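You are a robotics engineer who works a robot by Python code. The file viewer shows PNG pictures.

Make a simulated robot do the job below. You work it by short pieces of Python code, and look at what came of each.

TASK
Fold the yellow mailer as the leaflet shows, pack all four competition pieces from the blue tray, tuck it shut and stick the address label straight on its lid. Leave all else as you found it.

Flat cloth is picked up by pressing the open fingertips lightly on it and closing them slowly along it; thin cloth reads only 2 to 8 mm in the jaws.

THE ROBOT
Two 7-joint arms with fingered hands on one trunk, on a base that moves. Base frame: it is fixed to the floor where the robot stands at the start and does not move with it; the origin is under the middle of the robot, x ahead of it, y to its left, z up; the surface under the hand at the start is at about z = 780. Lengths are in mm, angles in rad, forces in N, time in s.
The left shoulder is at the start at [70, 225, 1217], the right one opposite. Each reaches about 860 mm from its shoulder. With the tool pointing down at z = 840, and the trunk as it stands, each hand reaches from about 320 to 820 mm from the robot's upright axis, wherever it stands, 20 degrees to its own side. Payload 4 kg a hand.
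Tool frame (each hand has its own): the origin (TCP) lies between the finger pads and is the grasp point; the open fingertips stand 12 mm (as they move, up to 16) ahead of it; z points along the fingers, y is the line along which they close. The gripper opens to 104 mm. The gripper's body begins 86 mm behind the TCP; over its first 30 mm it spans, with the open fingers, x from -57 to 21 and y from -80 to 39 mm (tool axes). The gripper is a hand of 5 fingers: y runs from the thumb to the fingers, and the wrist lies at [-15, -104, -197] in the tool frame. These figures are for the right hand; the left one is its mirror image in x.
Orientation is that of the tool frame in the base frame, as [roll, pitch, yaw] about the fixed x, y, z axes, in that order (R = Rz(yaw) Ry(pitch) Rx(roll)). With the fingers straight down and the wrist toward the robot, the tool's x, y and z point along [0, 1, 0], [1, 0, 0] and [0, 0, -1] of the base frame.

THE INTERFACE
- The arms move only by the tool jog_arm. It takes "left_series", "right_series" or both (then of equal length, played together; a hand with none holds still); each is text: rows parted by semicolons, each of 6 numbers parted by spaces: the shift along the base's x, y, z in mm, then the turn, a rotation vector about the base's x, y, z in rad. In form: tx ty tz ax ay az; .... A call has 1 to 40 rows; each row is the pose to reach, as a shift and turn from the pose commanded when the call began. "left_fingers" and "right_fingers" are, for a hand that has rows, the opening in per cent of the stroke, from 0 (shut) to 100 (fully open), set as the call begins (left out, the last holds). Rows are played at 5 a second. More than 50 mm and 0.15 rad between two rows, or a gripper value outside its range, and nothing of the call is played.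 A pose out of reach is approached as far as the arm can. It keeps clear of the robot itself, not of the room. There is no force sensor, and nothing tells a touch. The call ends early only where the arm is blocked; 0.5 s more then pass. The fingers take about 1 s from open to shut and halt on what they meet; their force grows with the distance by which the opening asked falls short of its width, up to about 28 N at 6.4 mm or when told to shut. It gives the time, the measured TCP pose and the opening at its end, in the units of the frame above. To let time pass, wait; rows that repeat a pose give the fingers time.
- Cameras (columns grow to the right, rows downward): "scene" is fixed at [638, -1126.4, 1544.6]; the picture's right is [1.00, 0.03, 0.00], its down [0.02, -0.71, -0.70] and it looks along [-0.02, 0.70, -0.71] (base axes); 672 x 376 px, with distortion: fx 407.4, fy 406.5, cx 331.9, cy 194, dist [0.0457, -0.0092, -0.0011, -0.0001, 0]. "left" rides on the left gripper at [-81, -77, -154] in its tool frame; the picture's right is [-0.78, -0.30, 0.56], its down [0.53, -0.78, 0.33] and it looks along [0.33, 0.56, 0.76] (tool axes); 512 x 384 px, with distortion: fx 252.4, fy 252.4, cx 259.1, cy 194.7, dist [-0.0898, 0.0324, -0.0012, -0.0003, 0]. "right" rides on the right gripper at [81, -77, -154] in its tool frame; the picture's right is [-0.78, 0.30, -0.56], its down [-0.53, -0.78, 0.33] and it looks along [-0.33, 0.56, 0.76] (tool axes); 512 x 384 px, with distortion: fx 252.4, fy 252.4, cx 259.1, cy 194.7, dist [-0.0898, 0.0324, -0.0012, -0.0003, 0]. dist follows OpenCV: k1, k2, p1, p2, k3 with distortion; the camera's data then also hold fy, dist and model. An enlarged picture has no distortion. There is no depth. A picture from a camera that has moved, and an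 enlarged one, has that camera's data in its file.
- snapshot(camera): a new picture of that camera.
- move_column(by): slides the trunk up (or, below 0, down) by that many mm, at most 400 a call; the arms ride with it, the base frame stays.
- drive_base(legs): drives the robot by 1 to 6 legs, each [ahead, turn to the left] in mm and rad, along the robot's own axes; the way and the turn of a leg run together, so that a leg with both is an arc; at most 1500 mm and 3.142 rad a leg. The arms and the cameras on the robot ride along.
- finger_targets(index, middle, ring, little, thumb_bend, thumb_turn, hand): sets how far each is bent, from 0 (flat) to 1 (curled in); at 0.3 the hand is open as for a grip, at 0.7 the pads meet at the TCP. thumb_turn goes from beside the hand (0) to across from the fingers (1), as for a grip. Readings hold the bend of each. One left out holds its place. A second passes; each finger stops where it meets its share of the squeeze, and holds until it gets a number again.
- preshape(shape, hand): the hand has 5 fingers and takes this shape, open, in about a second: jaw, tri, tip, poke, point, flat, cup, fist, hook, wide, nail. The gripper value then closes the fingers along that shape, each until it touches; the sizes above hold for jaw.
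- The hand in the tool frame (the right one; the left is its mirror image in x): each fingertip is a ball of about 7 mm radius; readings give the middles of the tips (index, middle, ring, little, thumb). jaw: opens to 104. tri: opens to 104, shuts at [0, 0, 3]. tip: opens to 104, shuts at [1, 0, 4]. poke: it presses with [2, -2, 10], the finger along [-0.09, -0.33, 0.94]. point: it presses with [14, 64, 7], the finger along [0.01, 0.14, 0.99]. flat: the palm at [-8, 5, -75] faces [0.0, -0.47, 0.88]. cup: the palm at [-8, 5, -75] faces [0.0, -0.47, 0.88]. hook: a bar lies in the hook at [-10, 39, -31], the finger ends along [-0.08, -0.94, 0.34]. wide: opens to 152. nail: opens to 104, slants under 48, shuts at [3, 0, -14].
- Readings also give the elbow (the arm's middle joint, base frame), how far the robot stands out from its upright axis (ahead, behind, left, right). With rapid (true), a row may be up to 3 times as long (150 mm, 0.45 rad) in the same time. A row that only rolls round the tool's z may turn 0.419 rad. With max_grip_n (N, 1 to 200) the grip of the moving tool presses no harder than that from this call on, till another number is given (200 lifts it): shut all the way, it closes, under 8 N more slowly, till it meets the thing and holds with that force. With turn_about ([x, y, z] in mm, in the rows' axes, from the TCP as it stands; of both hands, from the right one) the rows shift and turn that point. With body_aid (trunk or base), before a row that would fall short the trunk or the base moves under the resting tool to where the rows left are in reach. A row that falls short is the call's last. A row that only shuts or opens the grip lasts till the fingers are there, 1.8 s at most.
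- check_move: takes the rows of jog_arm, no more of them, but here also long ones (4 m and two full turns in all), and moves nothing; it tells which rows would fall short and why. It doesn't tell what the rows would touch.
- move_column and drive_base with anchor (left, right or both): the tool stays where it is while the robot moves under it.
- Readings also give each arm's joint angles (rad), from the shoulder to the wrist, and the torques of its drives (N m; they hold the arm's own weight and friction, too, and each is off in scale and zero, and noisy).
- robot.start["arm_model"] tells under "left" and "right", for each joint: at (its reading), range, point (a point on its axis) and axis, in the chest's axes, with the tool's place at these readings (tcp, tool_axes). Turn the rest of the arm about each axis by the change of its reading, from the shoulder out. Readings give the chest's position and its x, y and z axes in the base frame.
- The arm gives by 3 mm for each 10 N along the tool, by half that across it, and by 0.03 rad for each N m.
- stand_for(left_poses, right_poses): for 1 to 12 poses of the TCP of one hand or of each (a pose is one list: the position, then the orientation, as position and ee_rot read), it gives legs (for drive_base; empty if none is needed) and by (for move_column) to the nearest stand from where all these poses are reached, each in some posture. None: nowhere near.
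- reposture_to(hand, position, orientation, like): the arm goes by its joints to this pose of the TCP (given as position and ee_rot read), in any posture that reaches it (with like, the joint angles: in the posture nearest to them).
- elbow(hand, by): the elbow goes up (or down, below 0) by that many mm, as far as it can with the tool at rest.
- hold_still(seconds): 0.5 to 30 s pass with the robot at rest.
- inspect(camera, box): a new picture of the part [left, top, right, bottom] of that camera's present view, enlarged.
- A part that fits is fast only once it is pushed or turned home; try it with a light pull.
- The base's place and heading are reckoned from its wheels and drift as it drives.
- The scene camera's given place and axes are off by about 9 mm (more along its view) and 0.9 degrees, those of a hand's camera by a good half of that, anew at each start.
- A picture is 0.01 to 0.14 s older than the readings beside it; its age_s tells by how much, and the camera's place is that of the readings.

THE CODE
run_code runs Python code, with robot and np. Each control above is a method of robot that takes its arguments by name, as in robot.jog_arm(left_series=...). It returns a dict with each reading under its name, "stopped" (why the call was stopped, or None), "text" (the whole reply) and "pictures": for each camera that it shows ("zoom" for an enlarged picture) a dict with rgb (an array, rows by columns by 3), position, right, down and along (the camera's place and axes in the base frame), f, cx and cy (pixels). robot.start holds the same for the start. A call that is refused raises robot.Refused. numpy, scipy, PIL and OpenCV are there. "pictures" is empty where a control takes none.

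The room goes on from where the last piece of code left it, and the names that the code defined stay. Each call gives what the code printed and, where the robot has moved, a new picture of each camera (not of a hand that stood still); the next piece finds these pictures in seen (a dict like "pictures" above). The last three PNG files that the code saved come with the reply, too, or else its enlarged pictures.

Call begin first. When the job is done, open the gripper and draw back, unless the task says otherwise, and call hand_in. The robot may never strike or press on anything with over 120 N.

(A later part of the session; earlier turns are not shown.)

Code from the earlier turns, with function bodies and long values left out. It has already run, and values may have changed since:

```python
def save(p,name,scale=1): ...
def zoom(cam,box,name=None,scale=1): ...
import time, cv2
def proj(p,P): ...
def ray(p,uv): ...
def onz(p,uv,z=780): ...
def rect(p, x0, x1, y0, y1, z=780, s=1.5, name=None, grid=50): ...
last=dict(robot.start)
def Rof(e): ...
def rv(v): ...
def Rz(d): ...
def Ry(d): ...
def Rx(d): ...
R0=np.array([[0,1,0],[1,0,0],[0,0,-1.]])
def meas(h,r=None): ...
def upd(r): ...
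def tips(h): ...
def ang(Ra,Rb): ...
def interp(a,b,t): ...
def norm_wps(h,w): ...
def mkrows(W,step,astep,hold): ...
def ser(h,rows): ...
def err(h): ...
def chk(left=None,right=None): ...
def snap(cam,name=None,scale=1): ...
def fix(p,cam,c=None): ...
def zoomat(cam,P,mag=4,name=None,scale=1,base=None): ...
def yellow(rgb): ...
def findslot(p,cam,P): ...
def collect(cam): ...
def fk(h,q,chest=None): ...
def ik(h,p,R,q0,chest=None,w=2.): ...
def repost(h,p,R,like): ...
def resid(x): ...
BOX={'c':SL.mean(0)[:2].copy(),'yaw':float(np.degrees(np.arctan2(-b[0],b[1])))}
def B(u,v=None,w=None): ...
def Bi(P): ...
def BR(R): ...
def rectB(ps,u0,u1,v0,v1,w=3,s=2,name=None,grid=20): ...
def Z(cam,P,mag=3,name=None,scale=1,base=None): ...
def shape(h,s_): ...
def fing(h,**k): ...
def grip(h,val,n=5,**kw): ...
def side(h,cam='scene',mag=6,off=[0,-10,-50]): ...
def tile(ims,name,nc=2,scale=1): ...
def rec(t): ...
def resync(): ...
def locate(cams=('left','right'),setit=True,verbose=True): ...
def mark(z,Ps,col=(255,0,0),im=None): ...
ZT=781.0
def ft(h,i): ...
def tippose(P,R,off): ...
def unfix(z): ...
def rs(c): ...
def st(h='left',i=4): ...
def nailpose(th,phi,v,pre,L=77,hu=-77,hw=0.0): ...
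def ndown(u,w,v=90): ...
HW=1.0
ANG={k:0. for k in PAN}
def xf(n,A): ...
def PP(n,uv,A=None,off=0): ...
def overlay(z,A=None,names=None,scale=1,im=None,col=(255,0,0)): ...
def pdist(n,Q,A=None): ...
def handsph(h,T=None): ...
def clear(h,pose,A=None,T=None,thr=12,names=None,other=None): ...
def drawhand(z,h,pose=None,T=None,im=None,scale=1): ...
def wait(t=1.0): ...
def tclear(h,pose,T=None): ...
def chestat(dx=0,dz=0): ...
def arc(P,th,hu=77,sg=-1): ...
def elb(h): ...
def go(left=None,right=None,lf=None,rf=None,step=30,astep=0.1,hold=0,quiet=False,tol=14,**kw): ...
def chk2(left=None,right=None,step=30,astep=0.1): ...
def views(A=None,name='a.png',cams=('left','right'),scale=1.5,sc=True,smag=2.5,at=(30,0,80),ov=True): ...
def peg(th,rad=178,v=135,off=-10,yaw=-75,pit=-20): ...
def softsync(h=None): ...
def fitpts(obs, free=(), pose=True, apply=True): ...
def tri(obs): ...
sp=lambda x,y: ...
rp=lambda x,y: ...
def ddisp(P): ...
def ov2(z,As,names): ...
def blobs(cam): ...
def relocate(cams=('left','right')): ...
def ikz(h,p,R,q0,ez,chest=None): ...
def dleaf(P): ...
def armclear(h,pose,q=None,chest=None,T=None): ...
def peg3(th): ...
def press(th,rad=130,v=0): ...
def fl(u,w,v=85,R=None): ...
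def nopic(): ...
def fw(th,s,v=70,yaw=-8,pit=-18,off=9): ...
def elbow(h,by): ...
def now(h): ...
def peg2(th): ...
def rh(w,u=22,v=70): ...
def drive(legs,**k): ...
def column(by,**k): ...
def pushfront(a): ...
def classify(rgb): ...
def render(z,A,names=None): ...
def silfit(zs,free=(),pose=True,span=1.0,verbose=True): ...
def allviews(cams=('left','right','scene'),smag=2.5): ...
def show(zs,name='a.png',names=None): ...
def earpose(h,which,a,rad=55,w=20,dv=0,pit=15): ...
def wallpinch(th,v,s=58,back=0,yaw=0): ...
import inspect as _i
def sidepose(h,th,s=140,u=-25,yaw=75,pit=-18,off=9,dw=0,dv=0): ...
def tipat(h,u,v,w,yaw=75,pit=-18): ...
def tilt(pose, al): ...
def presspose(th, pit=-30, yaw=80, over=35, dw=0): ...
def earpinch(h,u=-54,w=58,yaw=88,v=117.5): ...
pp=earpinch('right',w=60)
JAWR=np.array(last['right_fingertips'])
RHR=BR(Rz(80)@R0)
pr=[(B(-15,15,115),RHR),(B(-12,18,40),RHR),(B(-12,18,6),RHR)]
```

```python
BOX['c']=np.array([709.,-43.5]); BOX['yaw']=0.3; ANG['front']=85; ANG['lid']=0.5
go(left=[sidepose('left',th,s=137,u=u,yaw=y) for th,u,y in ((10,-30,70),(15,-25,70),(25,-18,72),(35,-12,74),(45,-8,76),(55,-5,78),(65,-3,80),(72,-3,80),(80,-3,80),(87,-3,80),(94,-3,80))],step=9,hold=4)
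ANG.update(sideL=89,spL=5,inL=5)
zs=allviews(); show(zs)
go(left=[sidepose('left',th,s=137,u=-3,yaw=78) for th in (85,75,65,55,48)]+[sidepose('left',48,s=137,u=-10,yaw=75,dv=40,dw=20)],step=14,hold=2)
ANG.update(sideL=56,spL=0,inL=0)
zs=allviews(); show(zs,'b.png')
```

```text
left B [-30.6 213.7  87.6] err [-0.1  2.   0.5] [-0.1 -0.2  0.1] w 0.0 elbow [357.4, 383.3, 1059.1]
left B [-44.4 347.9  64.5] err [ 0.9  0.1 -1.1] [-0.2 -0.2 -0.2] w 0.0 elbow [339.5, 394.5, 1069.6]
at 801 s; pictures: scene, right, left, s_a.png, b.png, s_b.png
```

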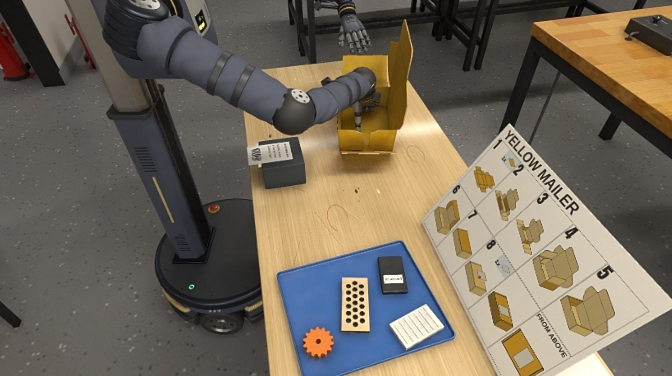

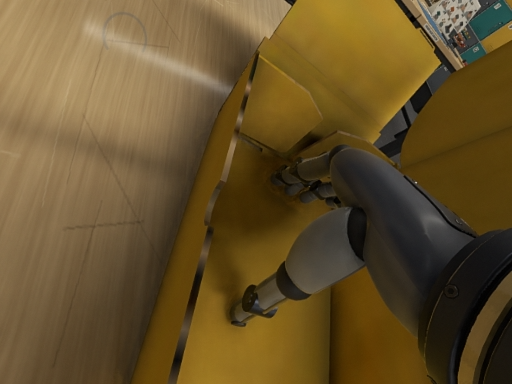

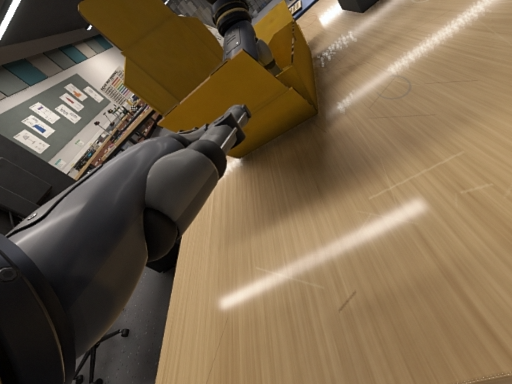

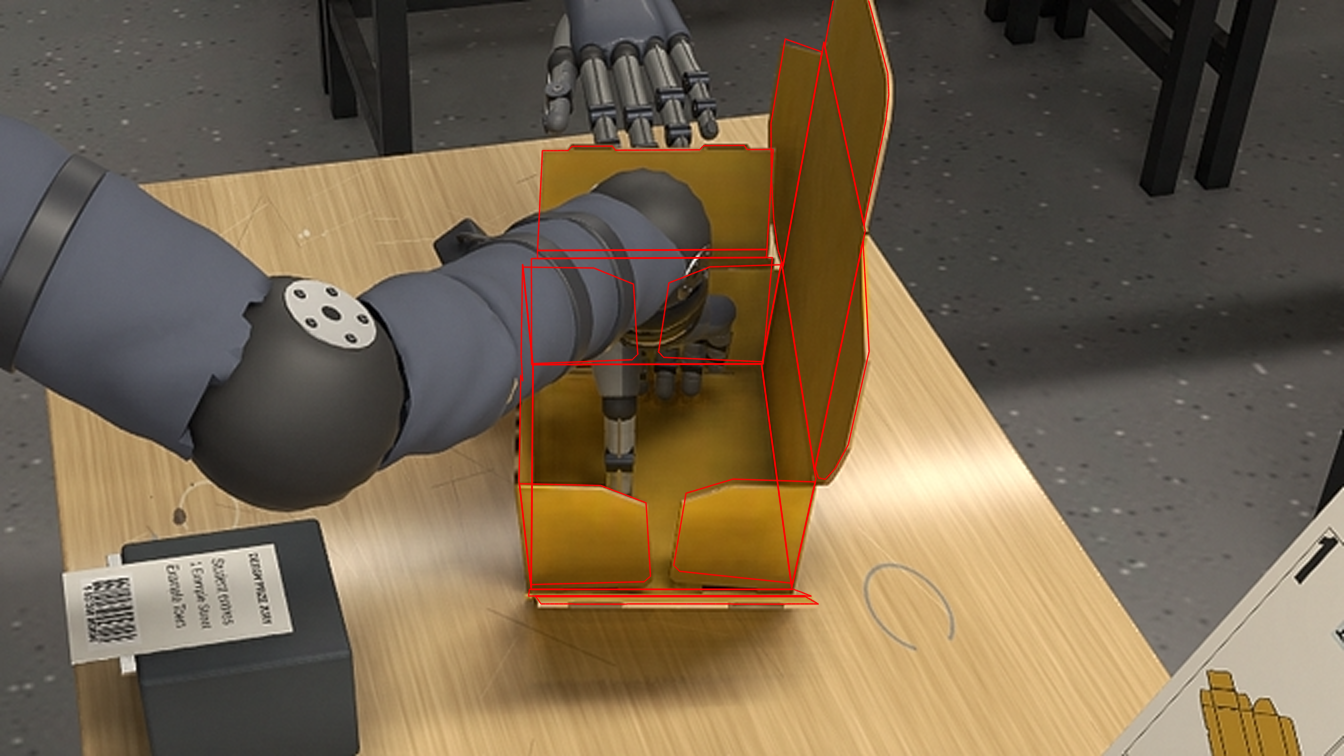

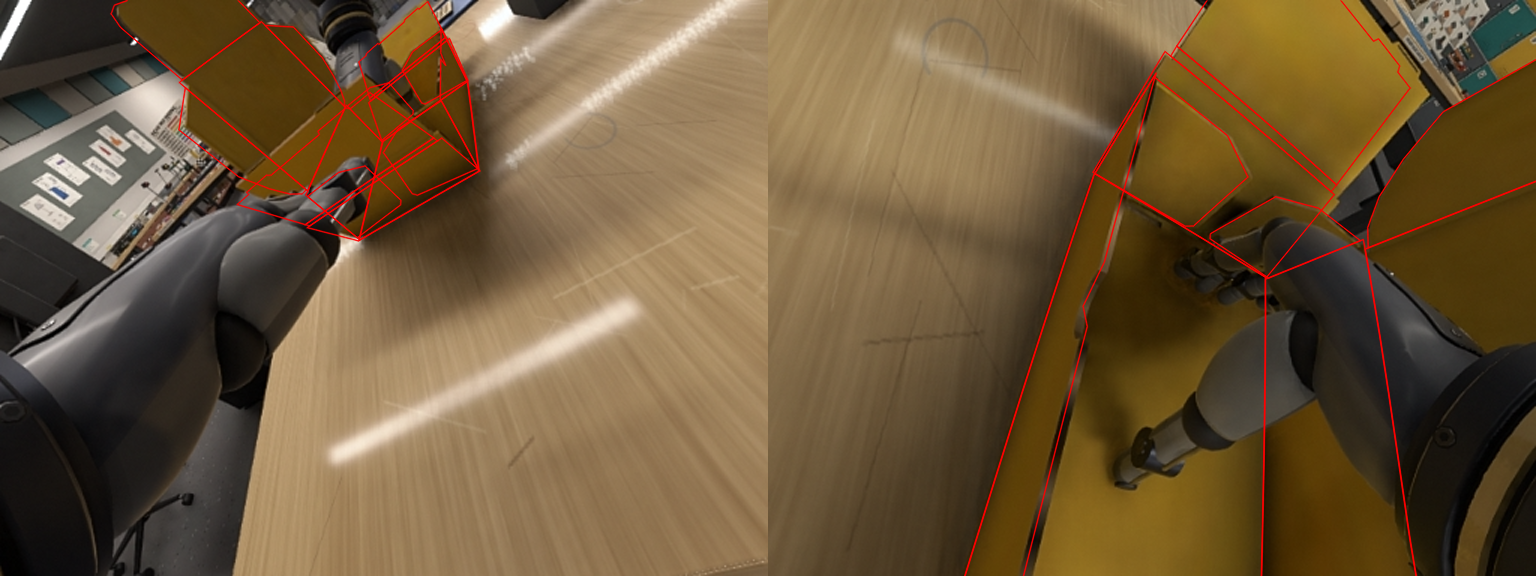

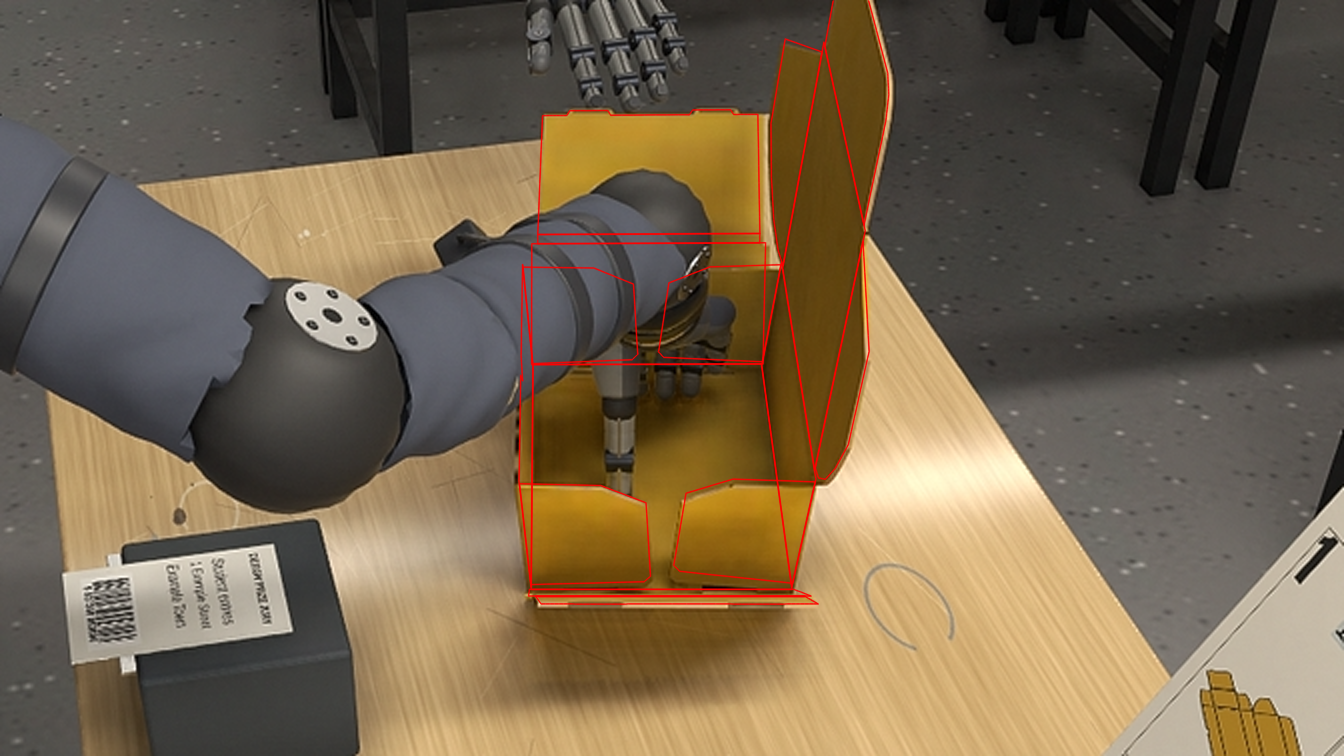

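```python
ANG.update(sideL=61,spL=0,inL=0)
JO=np.array([[6,58.3,3],[-10.7,59,4],[-28,59,.5],[-42,55,-18],[0,-59.6,1.8]]); JC=np.array([[6,7,4],[-11,7,4],[-27,8,0],[-42,10,-12],[0,-8,3.]])
def JT(h,pct):
    T=JC+(JO-JC)*pct/100; return T*np.array([1 if h=='right' else -1,1,1])
def rollpose(h,phi,outer=90,r=55,pct=None,pit=None,yaw=88,u=-12,tw=None,off=9):
    sv=1 if h=='left' else -1
    o=np.radians(outer); a=o+np.radians(phi/2); b=o+np.radians(phi)
    P=np.array([121,HW])+79*np.array([np.cos(o),np.sin(o)])+6*np.array([np.cos(a),np.sin(a)])+r*np.array([np.cos(b),np.sin(b)])+off*np.array([np.sin(b),-np.cos(b)])
    if pct is None:
        T=np.array([130.5,tw]); d=P-T; pct=(np.linalg.norm(d)-15)/1.035; pit=-np.degrees(np.arctan2(d[1],-d[0]))
    R=BR(Rz(-sv*yaw)@Ry(pit)@R0); tip=JT(h,pct)[1].copy(); tip[0]=0
    return tippose(B(u,sv*P[0],P[1]),R,tip),pct,pit
RHR=BR(Rz(80)@R0); holdR=(B(-12,-50,11),RHR)
print(clear('right',holdR,T=JT('right',80)))
st=[(0,48,62,-30,72,None),(0,61,62,-30,75,None),(0,75,62,-30,78,None),(0,90,62,-30,80,None),(30,90,62,-30,84,None),(60,90,62,-30,88,None),(90,90,None,None,88,55),(105,90,None,None,88,52),(120,90,None,None,88,48),(135,90,None,None,88,42),(150,90,None,None,88,35),(165,90,None,None,88,28),(180,90,None,None,88,25)]
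for phi,o,pct,pit,yaw,tw in st:
    p,pct,pit=rollpose('left',phi,o,pct=pct,pit=pit,yaw=yaw,tw=tw)
    A={'sideL':max(o,61),'spL':phi/2,'inL':phi/2}
    print(phi,o,'pct %.0f pit %.0f'%(pct,pit),Bi(p[0]),clear('left',p,A=A,T=JT('left',pct),other=(holdR,JT('right',80)),thr=8),'||',clear('right',holdR,A=A,T=JT('right',80),names=['inL'],thr=25).split('table')[0],armclear('left',p)[:26])
```

```text
base:middle2 -3+ | feR:thumb1 6+ | table:middle2 0
0 48 pct 62 pit -30 [-23.1 255.6  82.9]  ||  ik 0 q4 1.25 q6 -1.20 elbo
0 61 pct 62 pit -30 [-21.3 231.5 102.9] inL:middle1 -9- ||  ik 0 q4 1.31 q6 -1.21 elbo
0 75 pct 62 pit -30 [-19.5 201.1 117.7] inL:middle1 -6- ||  ik 0 q4 1.36 q6 -1.20 elbo
0 90 pct 62 pit -30 [-18.2 165.4 124.8] inL:middle1 -1- ||  ik 0 q4 1.41 q6 -1.17 elbo
30 90 pct 62 pit -30 [-15.8 135.5 121.8] inL:index2 0- ||  ik 0 q4 1.39 q6 -1.21 elbo
60 90 pct 62 pit -30 [-13.3 110.8 104.3] inL:middle2 0- ||  ik 0 q4 1.32 q6 -1.25 elbo
90 90 pct 62 pit -29 [-13.3  97.7  77.8] feL:thumb2 8- | sideL:thumb2 1- | inL:middle2 0- ||  ik 0 q4 1.28 q6 -1.22 elbo
105 90 pct 57 pit -21 [-13.3  96.7  68.9] feL:thumb2 7- | sideL:thumb2 1- | inL:middle2 -0- ||  ik 0 q4 1.35 q6 -1.19 elbo
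120 90 pct 52 pit -13 [-13.2  97.6  59.6] feL:thumb2 7- | sideL:thumb2 0- | inL:middle2 -0- | HAND middle1-middle0 39 ||  ik 0 q4 1.39 q6 -1.18 elbo
135 90 pct 44 pit -7 [-13.1 100.5  49.9] feL:thumb2 7- | sideL:thumb2 0- | inL:middle2 -0- | HAND middle1-middle0 38 ||  ik 0 q4 1.40 q6 -1.20 elbo
150 90 pct 34 pit -4 [-12.9 105.   40.7] feL:thumb2 7- | sideL:thumb2 0- | inL:middle2 -0- ||  ik 0 q4 1.40 q6 -1.21 elbo
165 90 pct 23 pit -3 [-12.7 111.1  33. ] feL:thumb2 7- | sideL:thumb2 0- | inL:middle2 -0- ||  ik 0 q4 1.38 q6 -1.20 elbo
180 90 pct 9 pit -0 [-12.4 117.8  29. ] feL:index2 -0+ | beL:ring2 1+ | sideL:thumb2 -0- | spL:little0 3- | inL:middle2 -0- ||  ik 0 q4 1.39 q6 -1.22 elbo
at 801 s; pictures: none, as the robot has not moved
```

```python
RHR=BR(Rz(80)@R0)
go(right=[(B(-12,18,25),RHR)],step=12); grip('right',80,n=3)
go(right=[(B(-12,-46,25),RHR)],step=15); go(right=[(B(-12,-46,6),RHR)],step=7,hold=2)
p0=rollpose('left',0,42,pct=62,pit=-30,yaw=72)[0]
go(left=[(B(-35,330,100),BR(Rz(-72)@Ry(-25)@R0))],step=20)
shape('left','jaw')
go(left=[p0],lf=62,step=20,hold=1)
print(np.array(last['left_fingertips']))
wp=[rollpose('left',phi,o,pct=62,pit=-30,yaw=y)[0] for phi,o,y in ((0,52,73),(0,61,75),(0,75,78),(0,90,80),(15,90,82),(30,90,84),(45,90,86),(60,90,88))]
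print(chk2(left=wp))
go(left=wp,step=8,hold=2)
ANG.update(sideL=90,spL=30,inL=30)
zs=allviews(); show(zs)
```

```text
right B [-12.9  18.4  25.5] err [-0.9  0.4  0.5] [ 0.2 -0.3 -0.1] w 104.4 elbow [542.3, -395.5, 1069.4]
right B [-13.2 -46.6  27.4] err [-1.2 -0.6  2.4] [ 0.2 -0.3 -0.1] w 83.1 elbow [525.3, -448.8, 1074.2]
right B [-12.9 -44.   13.8] err [-0.9  2.   7.8] [ 0.7 -0.6 -0.2] w 81.6 elbow [520.3, -443.7, 1067.5]
left B [-35.9 329.7  99.3] err [-0.9 -0.3 -0.7] [ 0.2 -0.2 -0.2] w 0.0 elbow [331.2, 402.2, 1077.4]
left B [-23.  265.8  70.8] err [ 0.1  0.5 -1. ] [ 0.1 -0.  -0.3] w 63.9 elbow [338.7, 378.9, 1042.4]
[[ -6.4  38.8   4.1]
 [ 10.5  38.9   4.5]
 [ 27.1  39.5  -0.2]
 [ 42.3  42.  -11.9]
 [  0.1 -39.8   3. ]]
every row is in reach
left B [-14.8 110.8 103.5] err [-1.6 -0.1 -0.8] [-0.6  0.1 -0.1] w 64.2 elbow [400.5, 331.1, 1029.3]
at 815 s; pictures: scene, right, left, a.png, s_a.png
```

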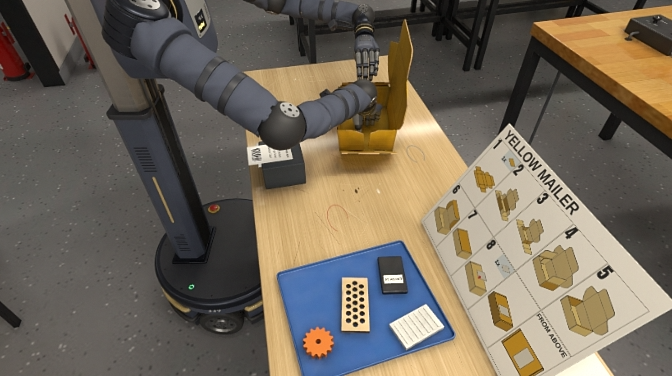

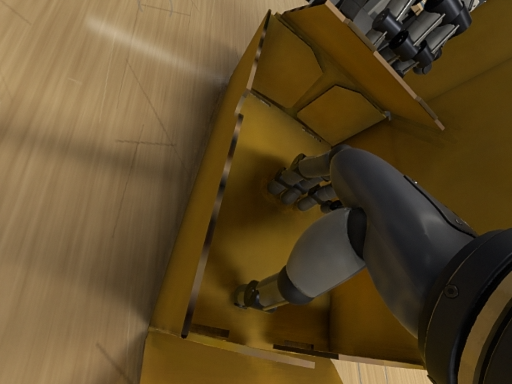

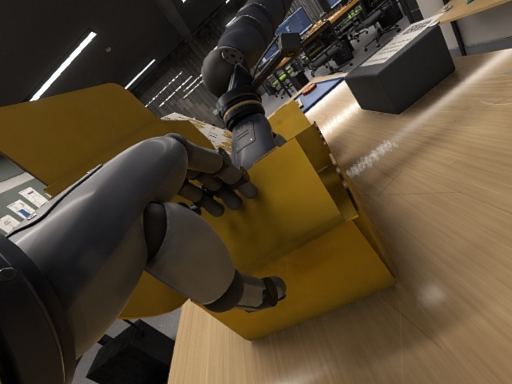

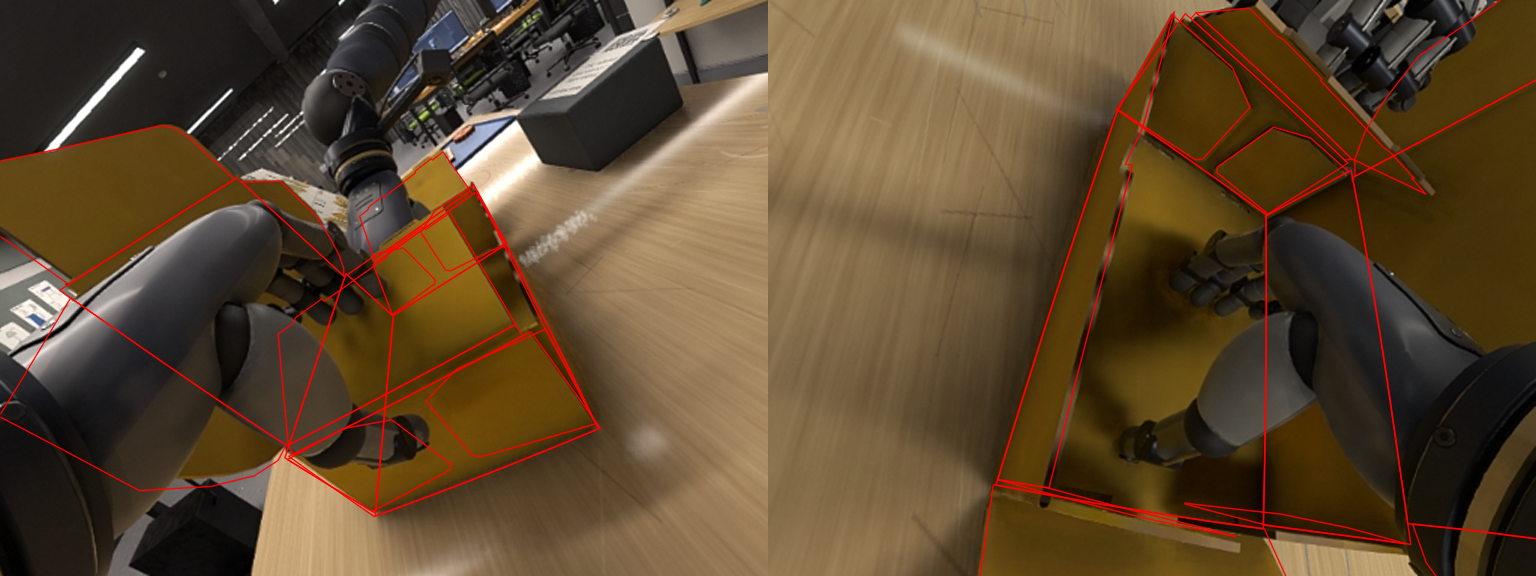

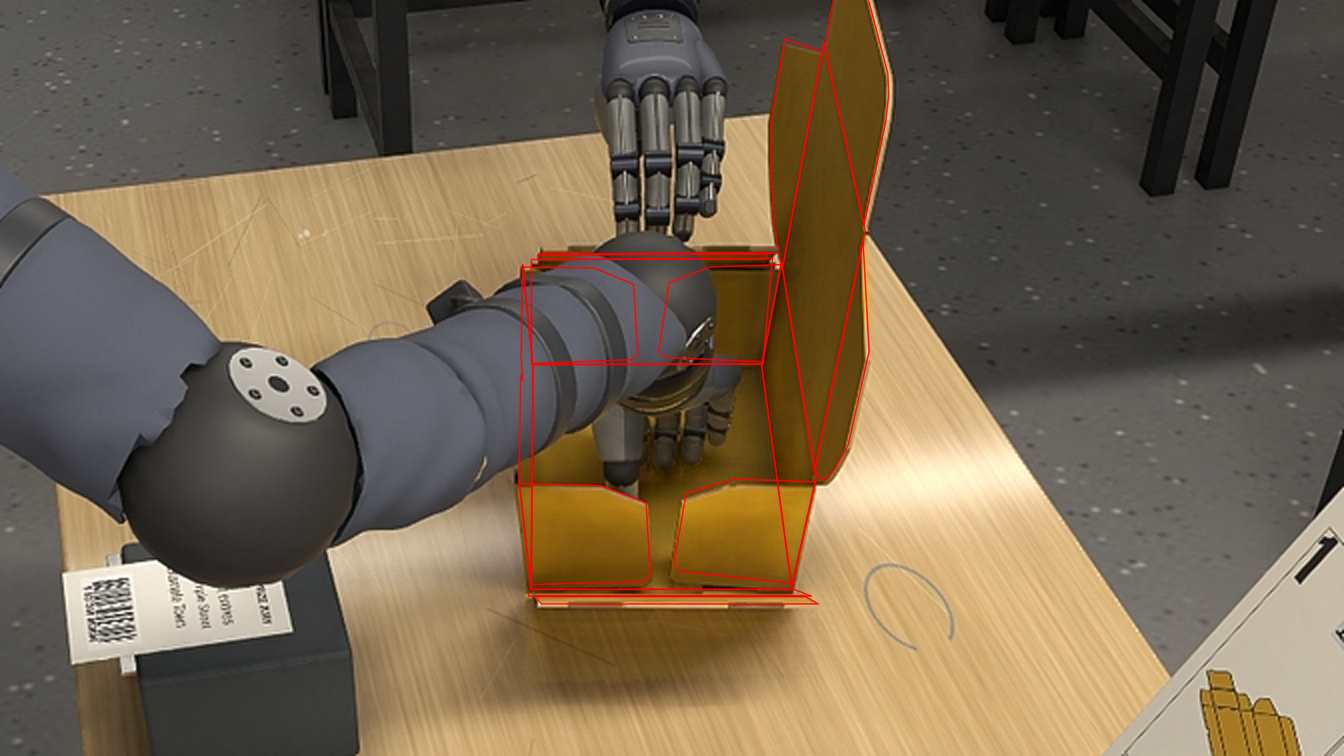

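```python
def rollto(h,phi,tw,via=(),hold=1,**k):
    p,pct,pit=rollpose(h,phi,tw=tw,**k)
    go(**{h:list(via)+[p],h[0]+'f':round(float(max(pct,0)),1)},step=6,hold=hold)
    s='L' if h=='left' else 'R'; ANG.update({'side'+s:90,'sp'+s:phi/2,'in'+s:phi/2})
rollto('left',90,55,via=[rollpose('left',75,pct=62,pit=-30)[0]])
rollto('left',105,52)
rollto('left',120,48,hold=2)
print(Bi(tips('left')))
zs=allviews(); show(zs)
```

```text
left B [-13.   99.   78.3] err [0.3 1.2 0.5] [-0.4 -0.2 -0.1] w 64.2 elbow [406.1, 322.1, 1018.7]
left B [-14.5  98.2  68.8] err [-1.2  1.5 -0.1] [-0.3 -0.2 -0. ] w 60.7 elbow [411.7, 324.4, 1028.0]
left B [-13.6  98.7  60.2] err [-0.4  1.1  0.6] [-0.3 -0.1 -0.1] w 53.8 elbow [421.7, 328.4, 1041.2]
[[-17.7  65.2  64.5]
 [ -1.5  65.7  64.6]
 [ 15.2  66.   68.1]
 [ 29.   67.   80.1]
 [-14.4 131.8  48.8]]
at 819 s; pictures: scene, left, a.png, s_a.png
```

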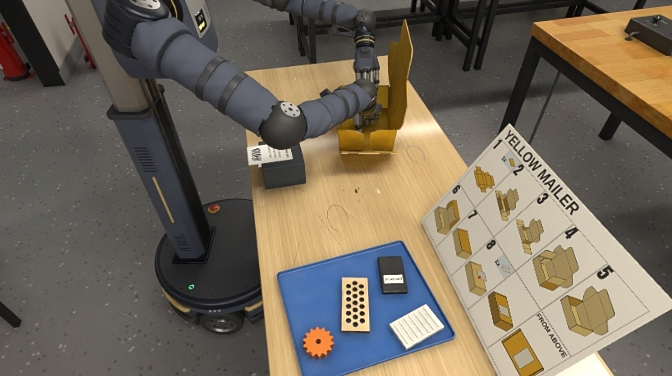

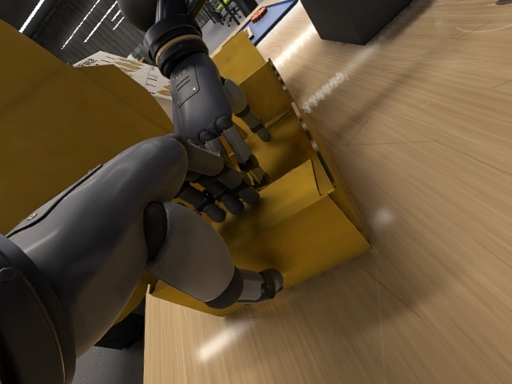

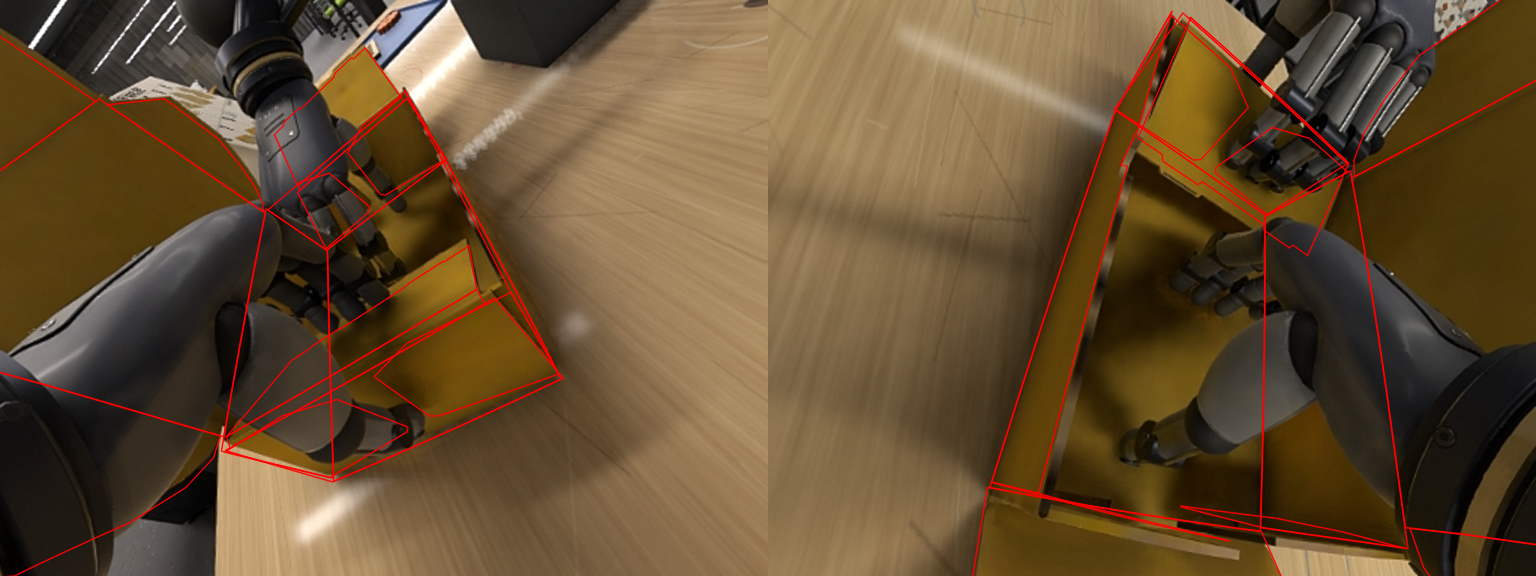

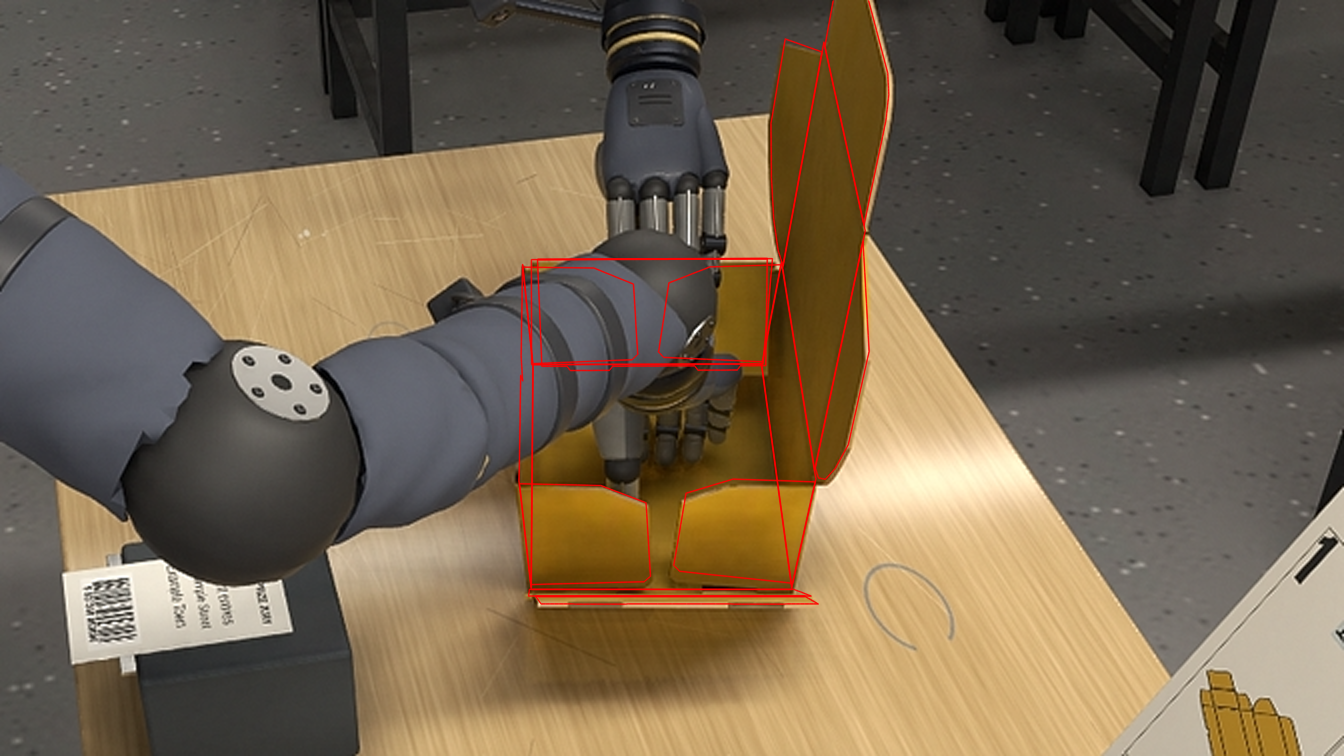

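```python
grip('left',52,n=1,max_grip_n=28)
rollto('left',135,42); rollto('left',150,35); rollto('left',165,28,hold=3)
print(Bi(tips('left')))
zs=allviews(('left','right')); show(zs)
z=Z('right',B(-30,105,10),3); tile([cv2.resize(z['rgb'],None,fx=2,fy=2,interpolation=cv2.INTER_CUBIC)],'c.png',1)
```

```text
left B [-12.6 101.3  51.6] err [0.5 0.8 1.7] [-0.1 -0.2 -0.1] w 43.7 elbow [429.6, 323.3, 1046.5]
left B [-13.5 105.7  41.1] err [-0.7  0.6  0.4] [-0.2 -0.1 -0.2] w 34.1 elbow [433.1, 323.2, 1049.5]
left B [-12.3 110.1  36.2] err [ 0.3 -1.   3.2] [-0.6 -0.4 -0.1] w 26.4 elbow [433.4, 323.4, 1046.7]
[[-17.4  90.3  34.1]
 [ -0.4  88.9  34.5]
 [ 15.6  90.5  37.7]
 [ 30.   93.2  49.8]
 [-13.1 123.5  34.4]]
at 824 s; pictures: scene, left, a.png, c.png
```

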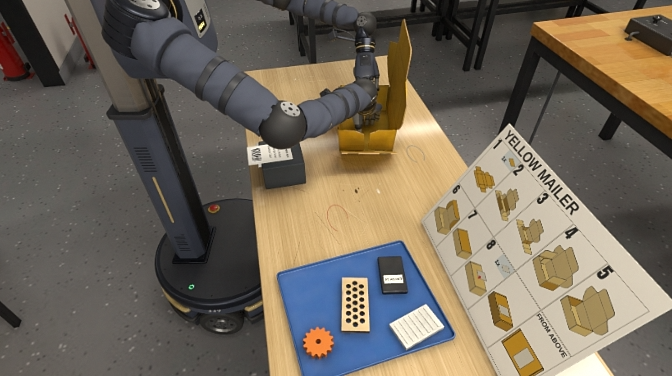

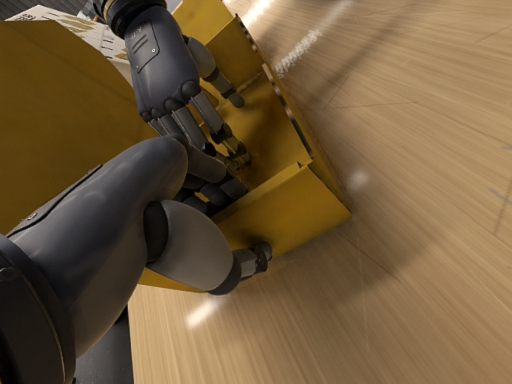

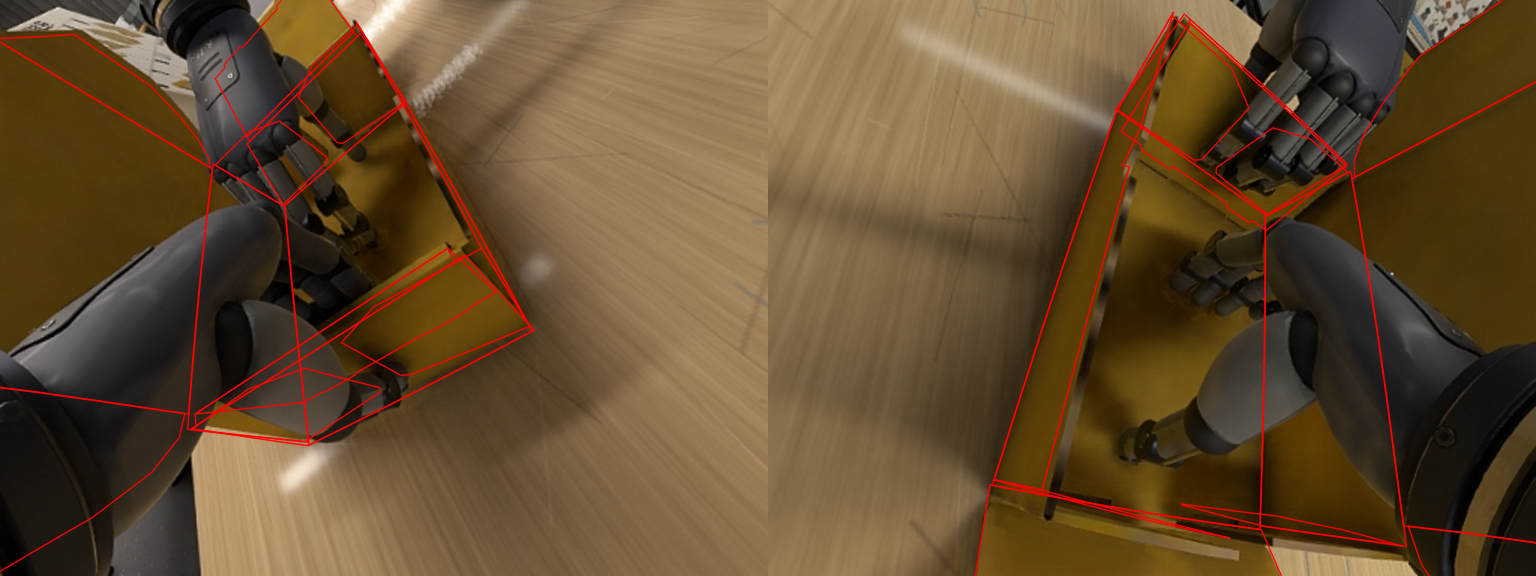

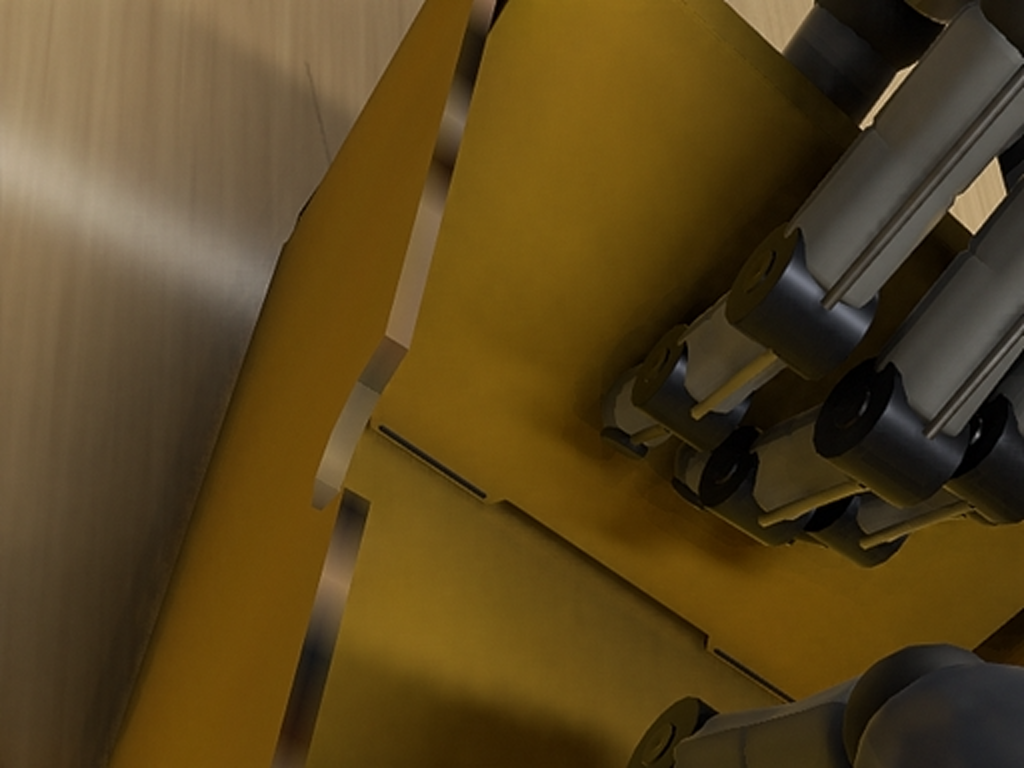

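```python
R=BR(Rz(-88)@R0)
go(left=[(B(-12,113.5,34),R)],lf=14,step=3,hold=2)
print(Bi(tips('left')))
go(left=[(B(-12,117,34),R)],lf=0,step=3,hold=5)
print(Bi(tips('left')))
ANG.update(spL=90,inL=90)
zs=allviews(('left','right')); show(zs)
z=Z('right',B(-30,105,10),3); tile([cv2.resize(z['rgb'],None,fx=2,fy=2,interpolation=cv2.INTER_CUBIC)],'c.png',1)
```

```text
left B [-12.2 111.9  37.6] err [-0.2 -1.6  3.6] [-0.8 -0.3 -0.1] w 23.0 elbow [432.2, 323.3, 1053.7]
[[-17.1  92.   33.6]
 [ -0.3  90.8  34.9]
 [ 15.9  91.1  38.1]
 [ 30.8  94.4  50.6]
 [-13.2 123.6  36.9]]
left B [-13.4 113.7  37.2] err [-1.4 -3.3  3.2] [-0.7 -0.4 -0.1] w 21.8 elbow [432.9, 323.1, 1048.9]
[[-18.   94.8  33.4]
 [ -0.7  94.1  34.3]
 [ 14.8  94.5  37.2]
 [ 29.8  98.5  51.3]
 [-14.2 125.5  36.2]]
at 827 s; pictures: scene, left, a.png, c.png
```

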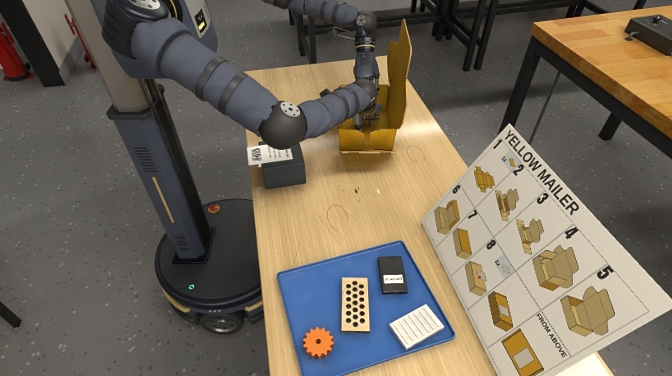

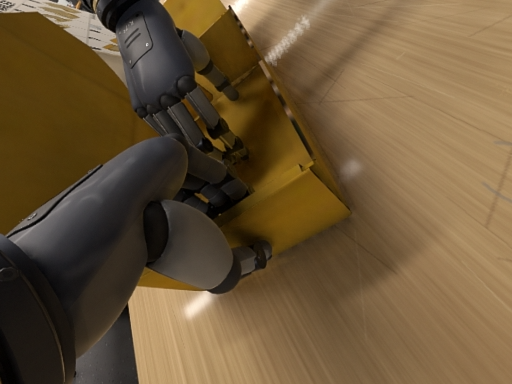

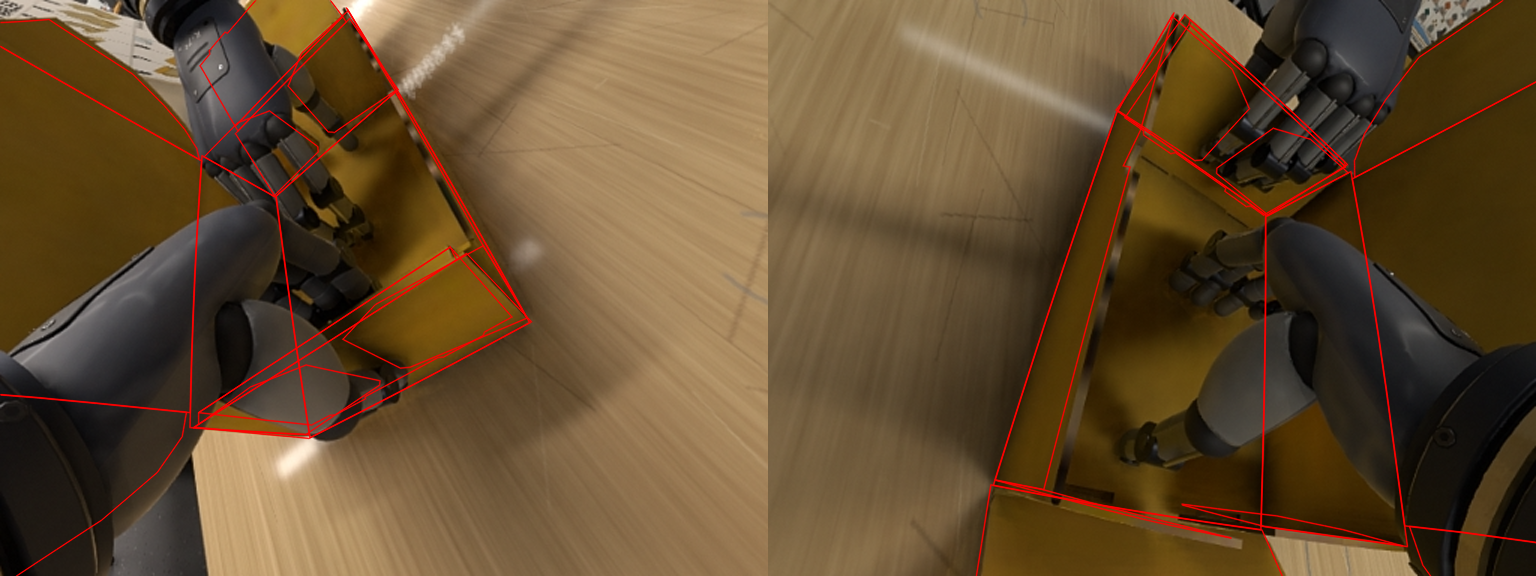

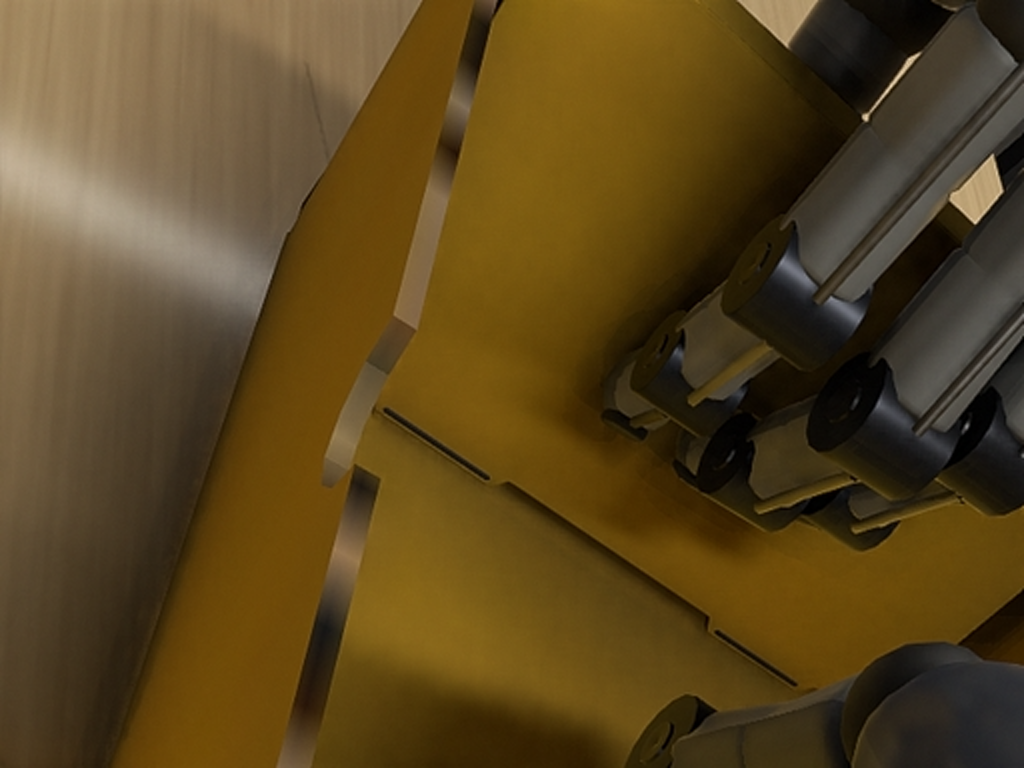

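```python
z1=Z('left',B(-74,118,78),6); z2=Z('right',B(-40,100,3),6); z3=Z('right',B(40,100,3),6); z4=Z('right',B(-70,118,78),6)
ims=[cv2.resize(z['rgb'],None,fx=1.5,fy=1.5,interpolation=cv2.INTER_CUBIC) for z in (z1,z2,z3,z4)]
ims=[np.clip(255*(im/255.)**0.7,0,255).astype(np.uint8) for im in ims]
tile(ims,'c.png',2)
print(last['left_joint torques'] if 'left_joint torques' in last else [k for k in last])
```

```text
[12.39, 6.4, 4.58, 1.33, -0.69, -0.2, -0.03]
at 827 s; pictures: c.png
```

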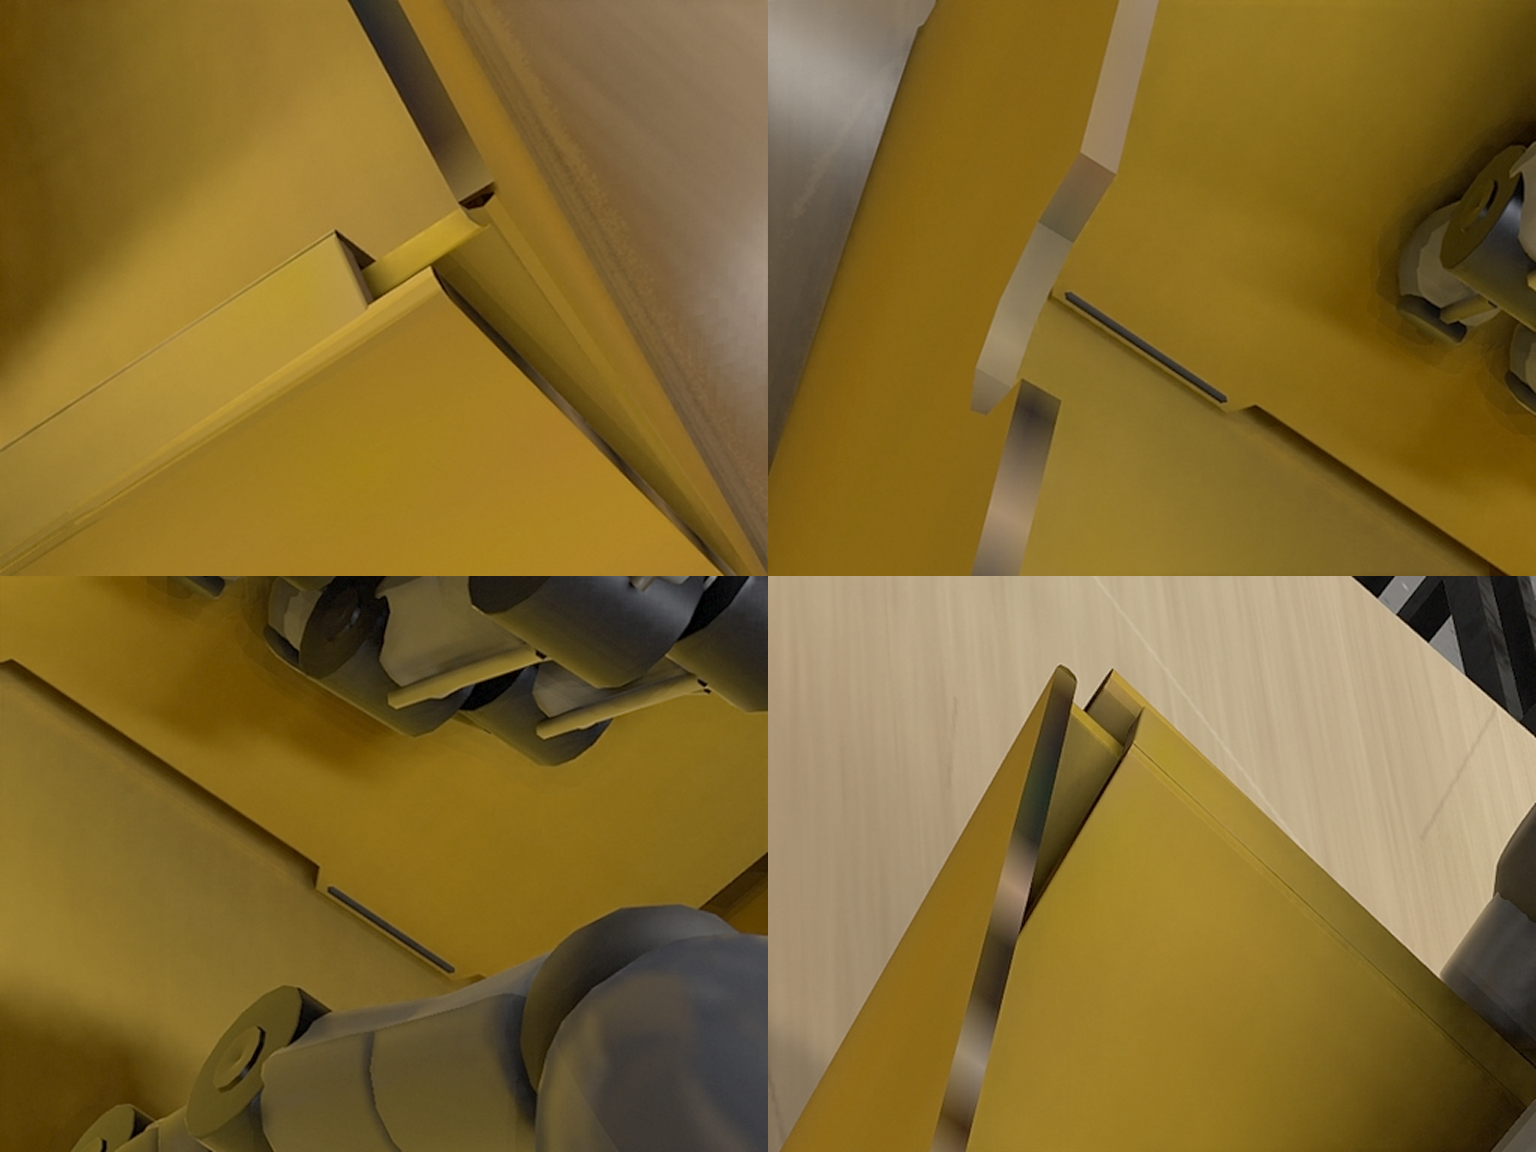

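```python
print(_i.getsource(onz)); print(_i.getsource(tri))
def px(p,ox,oy,s=1.5): return ((p[0]-ox+.5)/s-.5,(p[1]-oy+.5)/s-.5)
for z,pts,o in ((z2,[(1066,296),(1227,402),(1228,412),(1255,405)],(768,0)),(z3,[(328,888),(454,970),(317,888),(320,866)],(0,576))):
    for p in pts: print(p,[Bi(onz(z,px(p,*o),ZT+w)) for w in (2,4,6)])
zr=fix(snap('right'),'right')
z5=Z('right',B(0,-110,3),2.5); tile([overlay(z5,scale=2)],'c.png',1)
print(Bi(z2['position']),Bi(z1['position']))
print(Bi(tri([(z1,px((432,268),0,0)),(z4,px((1113,669),768,576))])) if True else '')
```

```text
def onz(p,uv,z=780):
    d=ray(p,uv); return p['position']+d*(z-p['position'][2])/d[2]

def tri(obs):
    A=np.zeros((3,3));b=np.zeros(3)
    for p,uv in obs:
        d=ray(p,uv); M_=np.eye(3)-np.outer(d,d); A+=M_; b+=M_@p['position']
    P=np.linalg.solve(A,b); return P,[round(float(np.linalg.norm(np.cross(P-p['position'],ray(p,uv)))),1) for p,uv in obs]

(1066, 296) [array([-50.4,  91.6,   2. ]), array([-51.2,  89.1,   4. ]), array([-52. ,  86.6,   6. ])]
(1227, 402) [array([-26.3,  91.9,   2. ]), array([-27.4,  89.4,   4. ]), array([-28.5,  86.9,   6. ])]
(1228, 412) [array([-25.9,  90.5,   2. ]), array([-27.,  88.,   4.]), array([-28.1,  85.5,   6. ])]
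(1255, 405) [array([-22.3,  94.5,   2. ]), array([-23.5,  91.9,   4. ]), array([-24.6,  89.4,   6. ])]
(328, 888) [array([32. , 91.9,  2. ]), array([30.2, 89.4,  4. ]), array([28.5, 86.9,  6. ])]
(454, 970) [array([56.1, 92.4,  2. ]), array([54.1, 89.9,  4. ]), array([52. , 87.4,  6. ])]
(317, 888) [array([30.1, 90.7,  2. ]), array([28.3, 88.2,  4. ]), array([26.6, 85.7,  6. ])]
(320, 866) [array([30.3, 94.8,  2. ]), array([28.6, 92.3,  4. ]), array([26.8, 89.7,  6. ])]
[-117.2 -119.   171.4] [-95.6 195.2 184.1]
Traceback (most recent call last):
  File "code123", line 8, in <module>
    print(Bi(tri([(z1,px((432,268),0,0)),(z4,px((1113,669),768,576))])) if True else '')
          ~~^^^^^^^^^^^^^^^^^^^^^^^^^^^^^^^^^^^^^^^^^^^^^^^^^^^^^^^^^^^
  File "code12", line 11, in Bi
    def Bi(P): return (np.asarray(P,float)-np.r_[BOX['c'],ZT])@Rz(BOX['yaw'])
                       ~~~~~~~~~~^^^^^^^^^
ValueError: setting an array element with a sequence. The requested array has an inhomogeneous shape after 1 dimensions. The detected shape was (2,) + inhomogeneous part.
at 827 s; pictures: c.png
```

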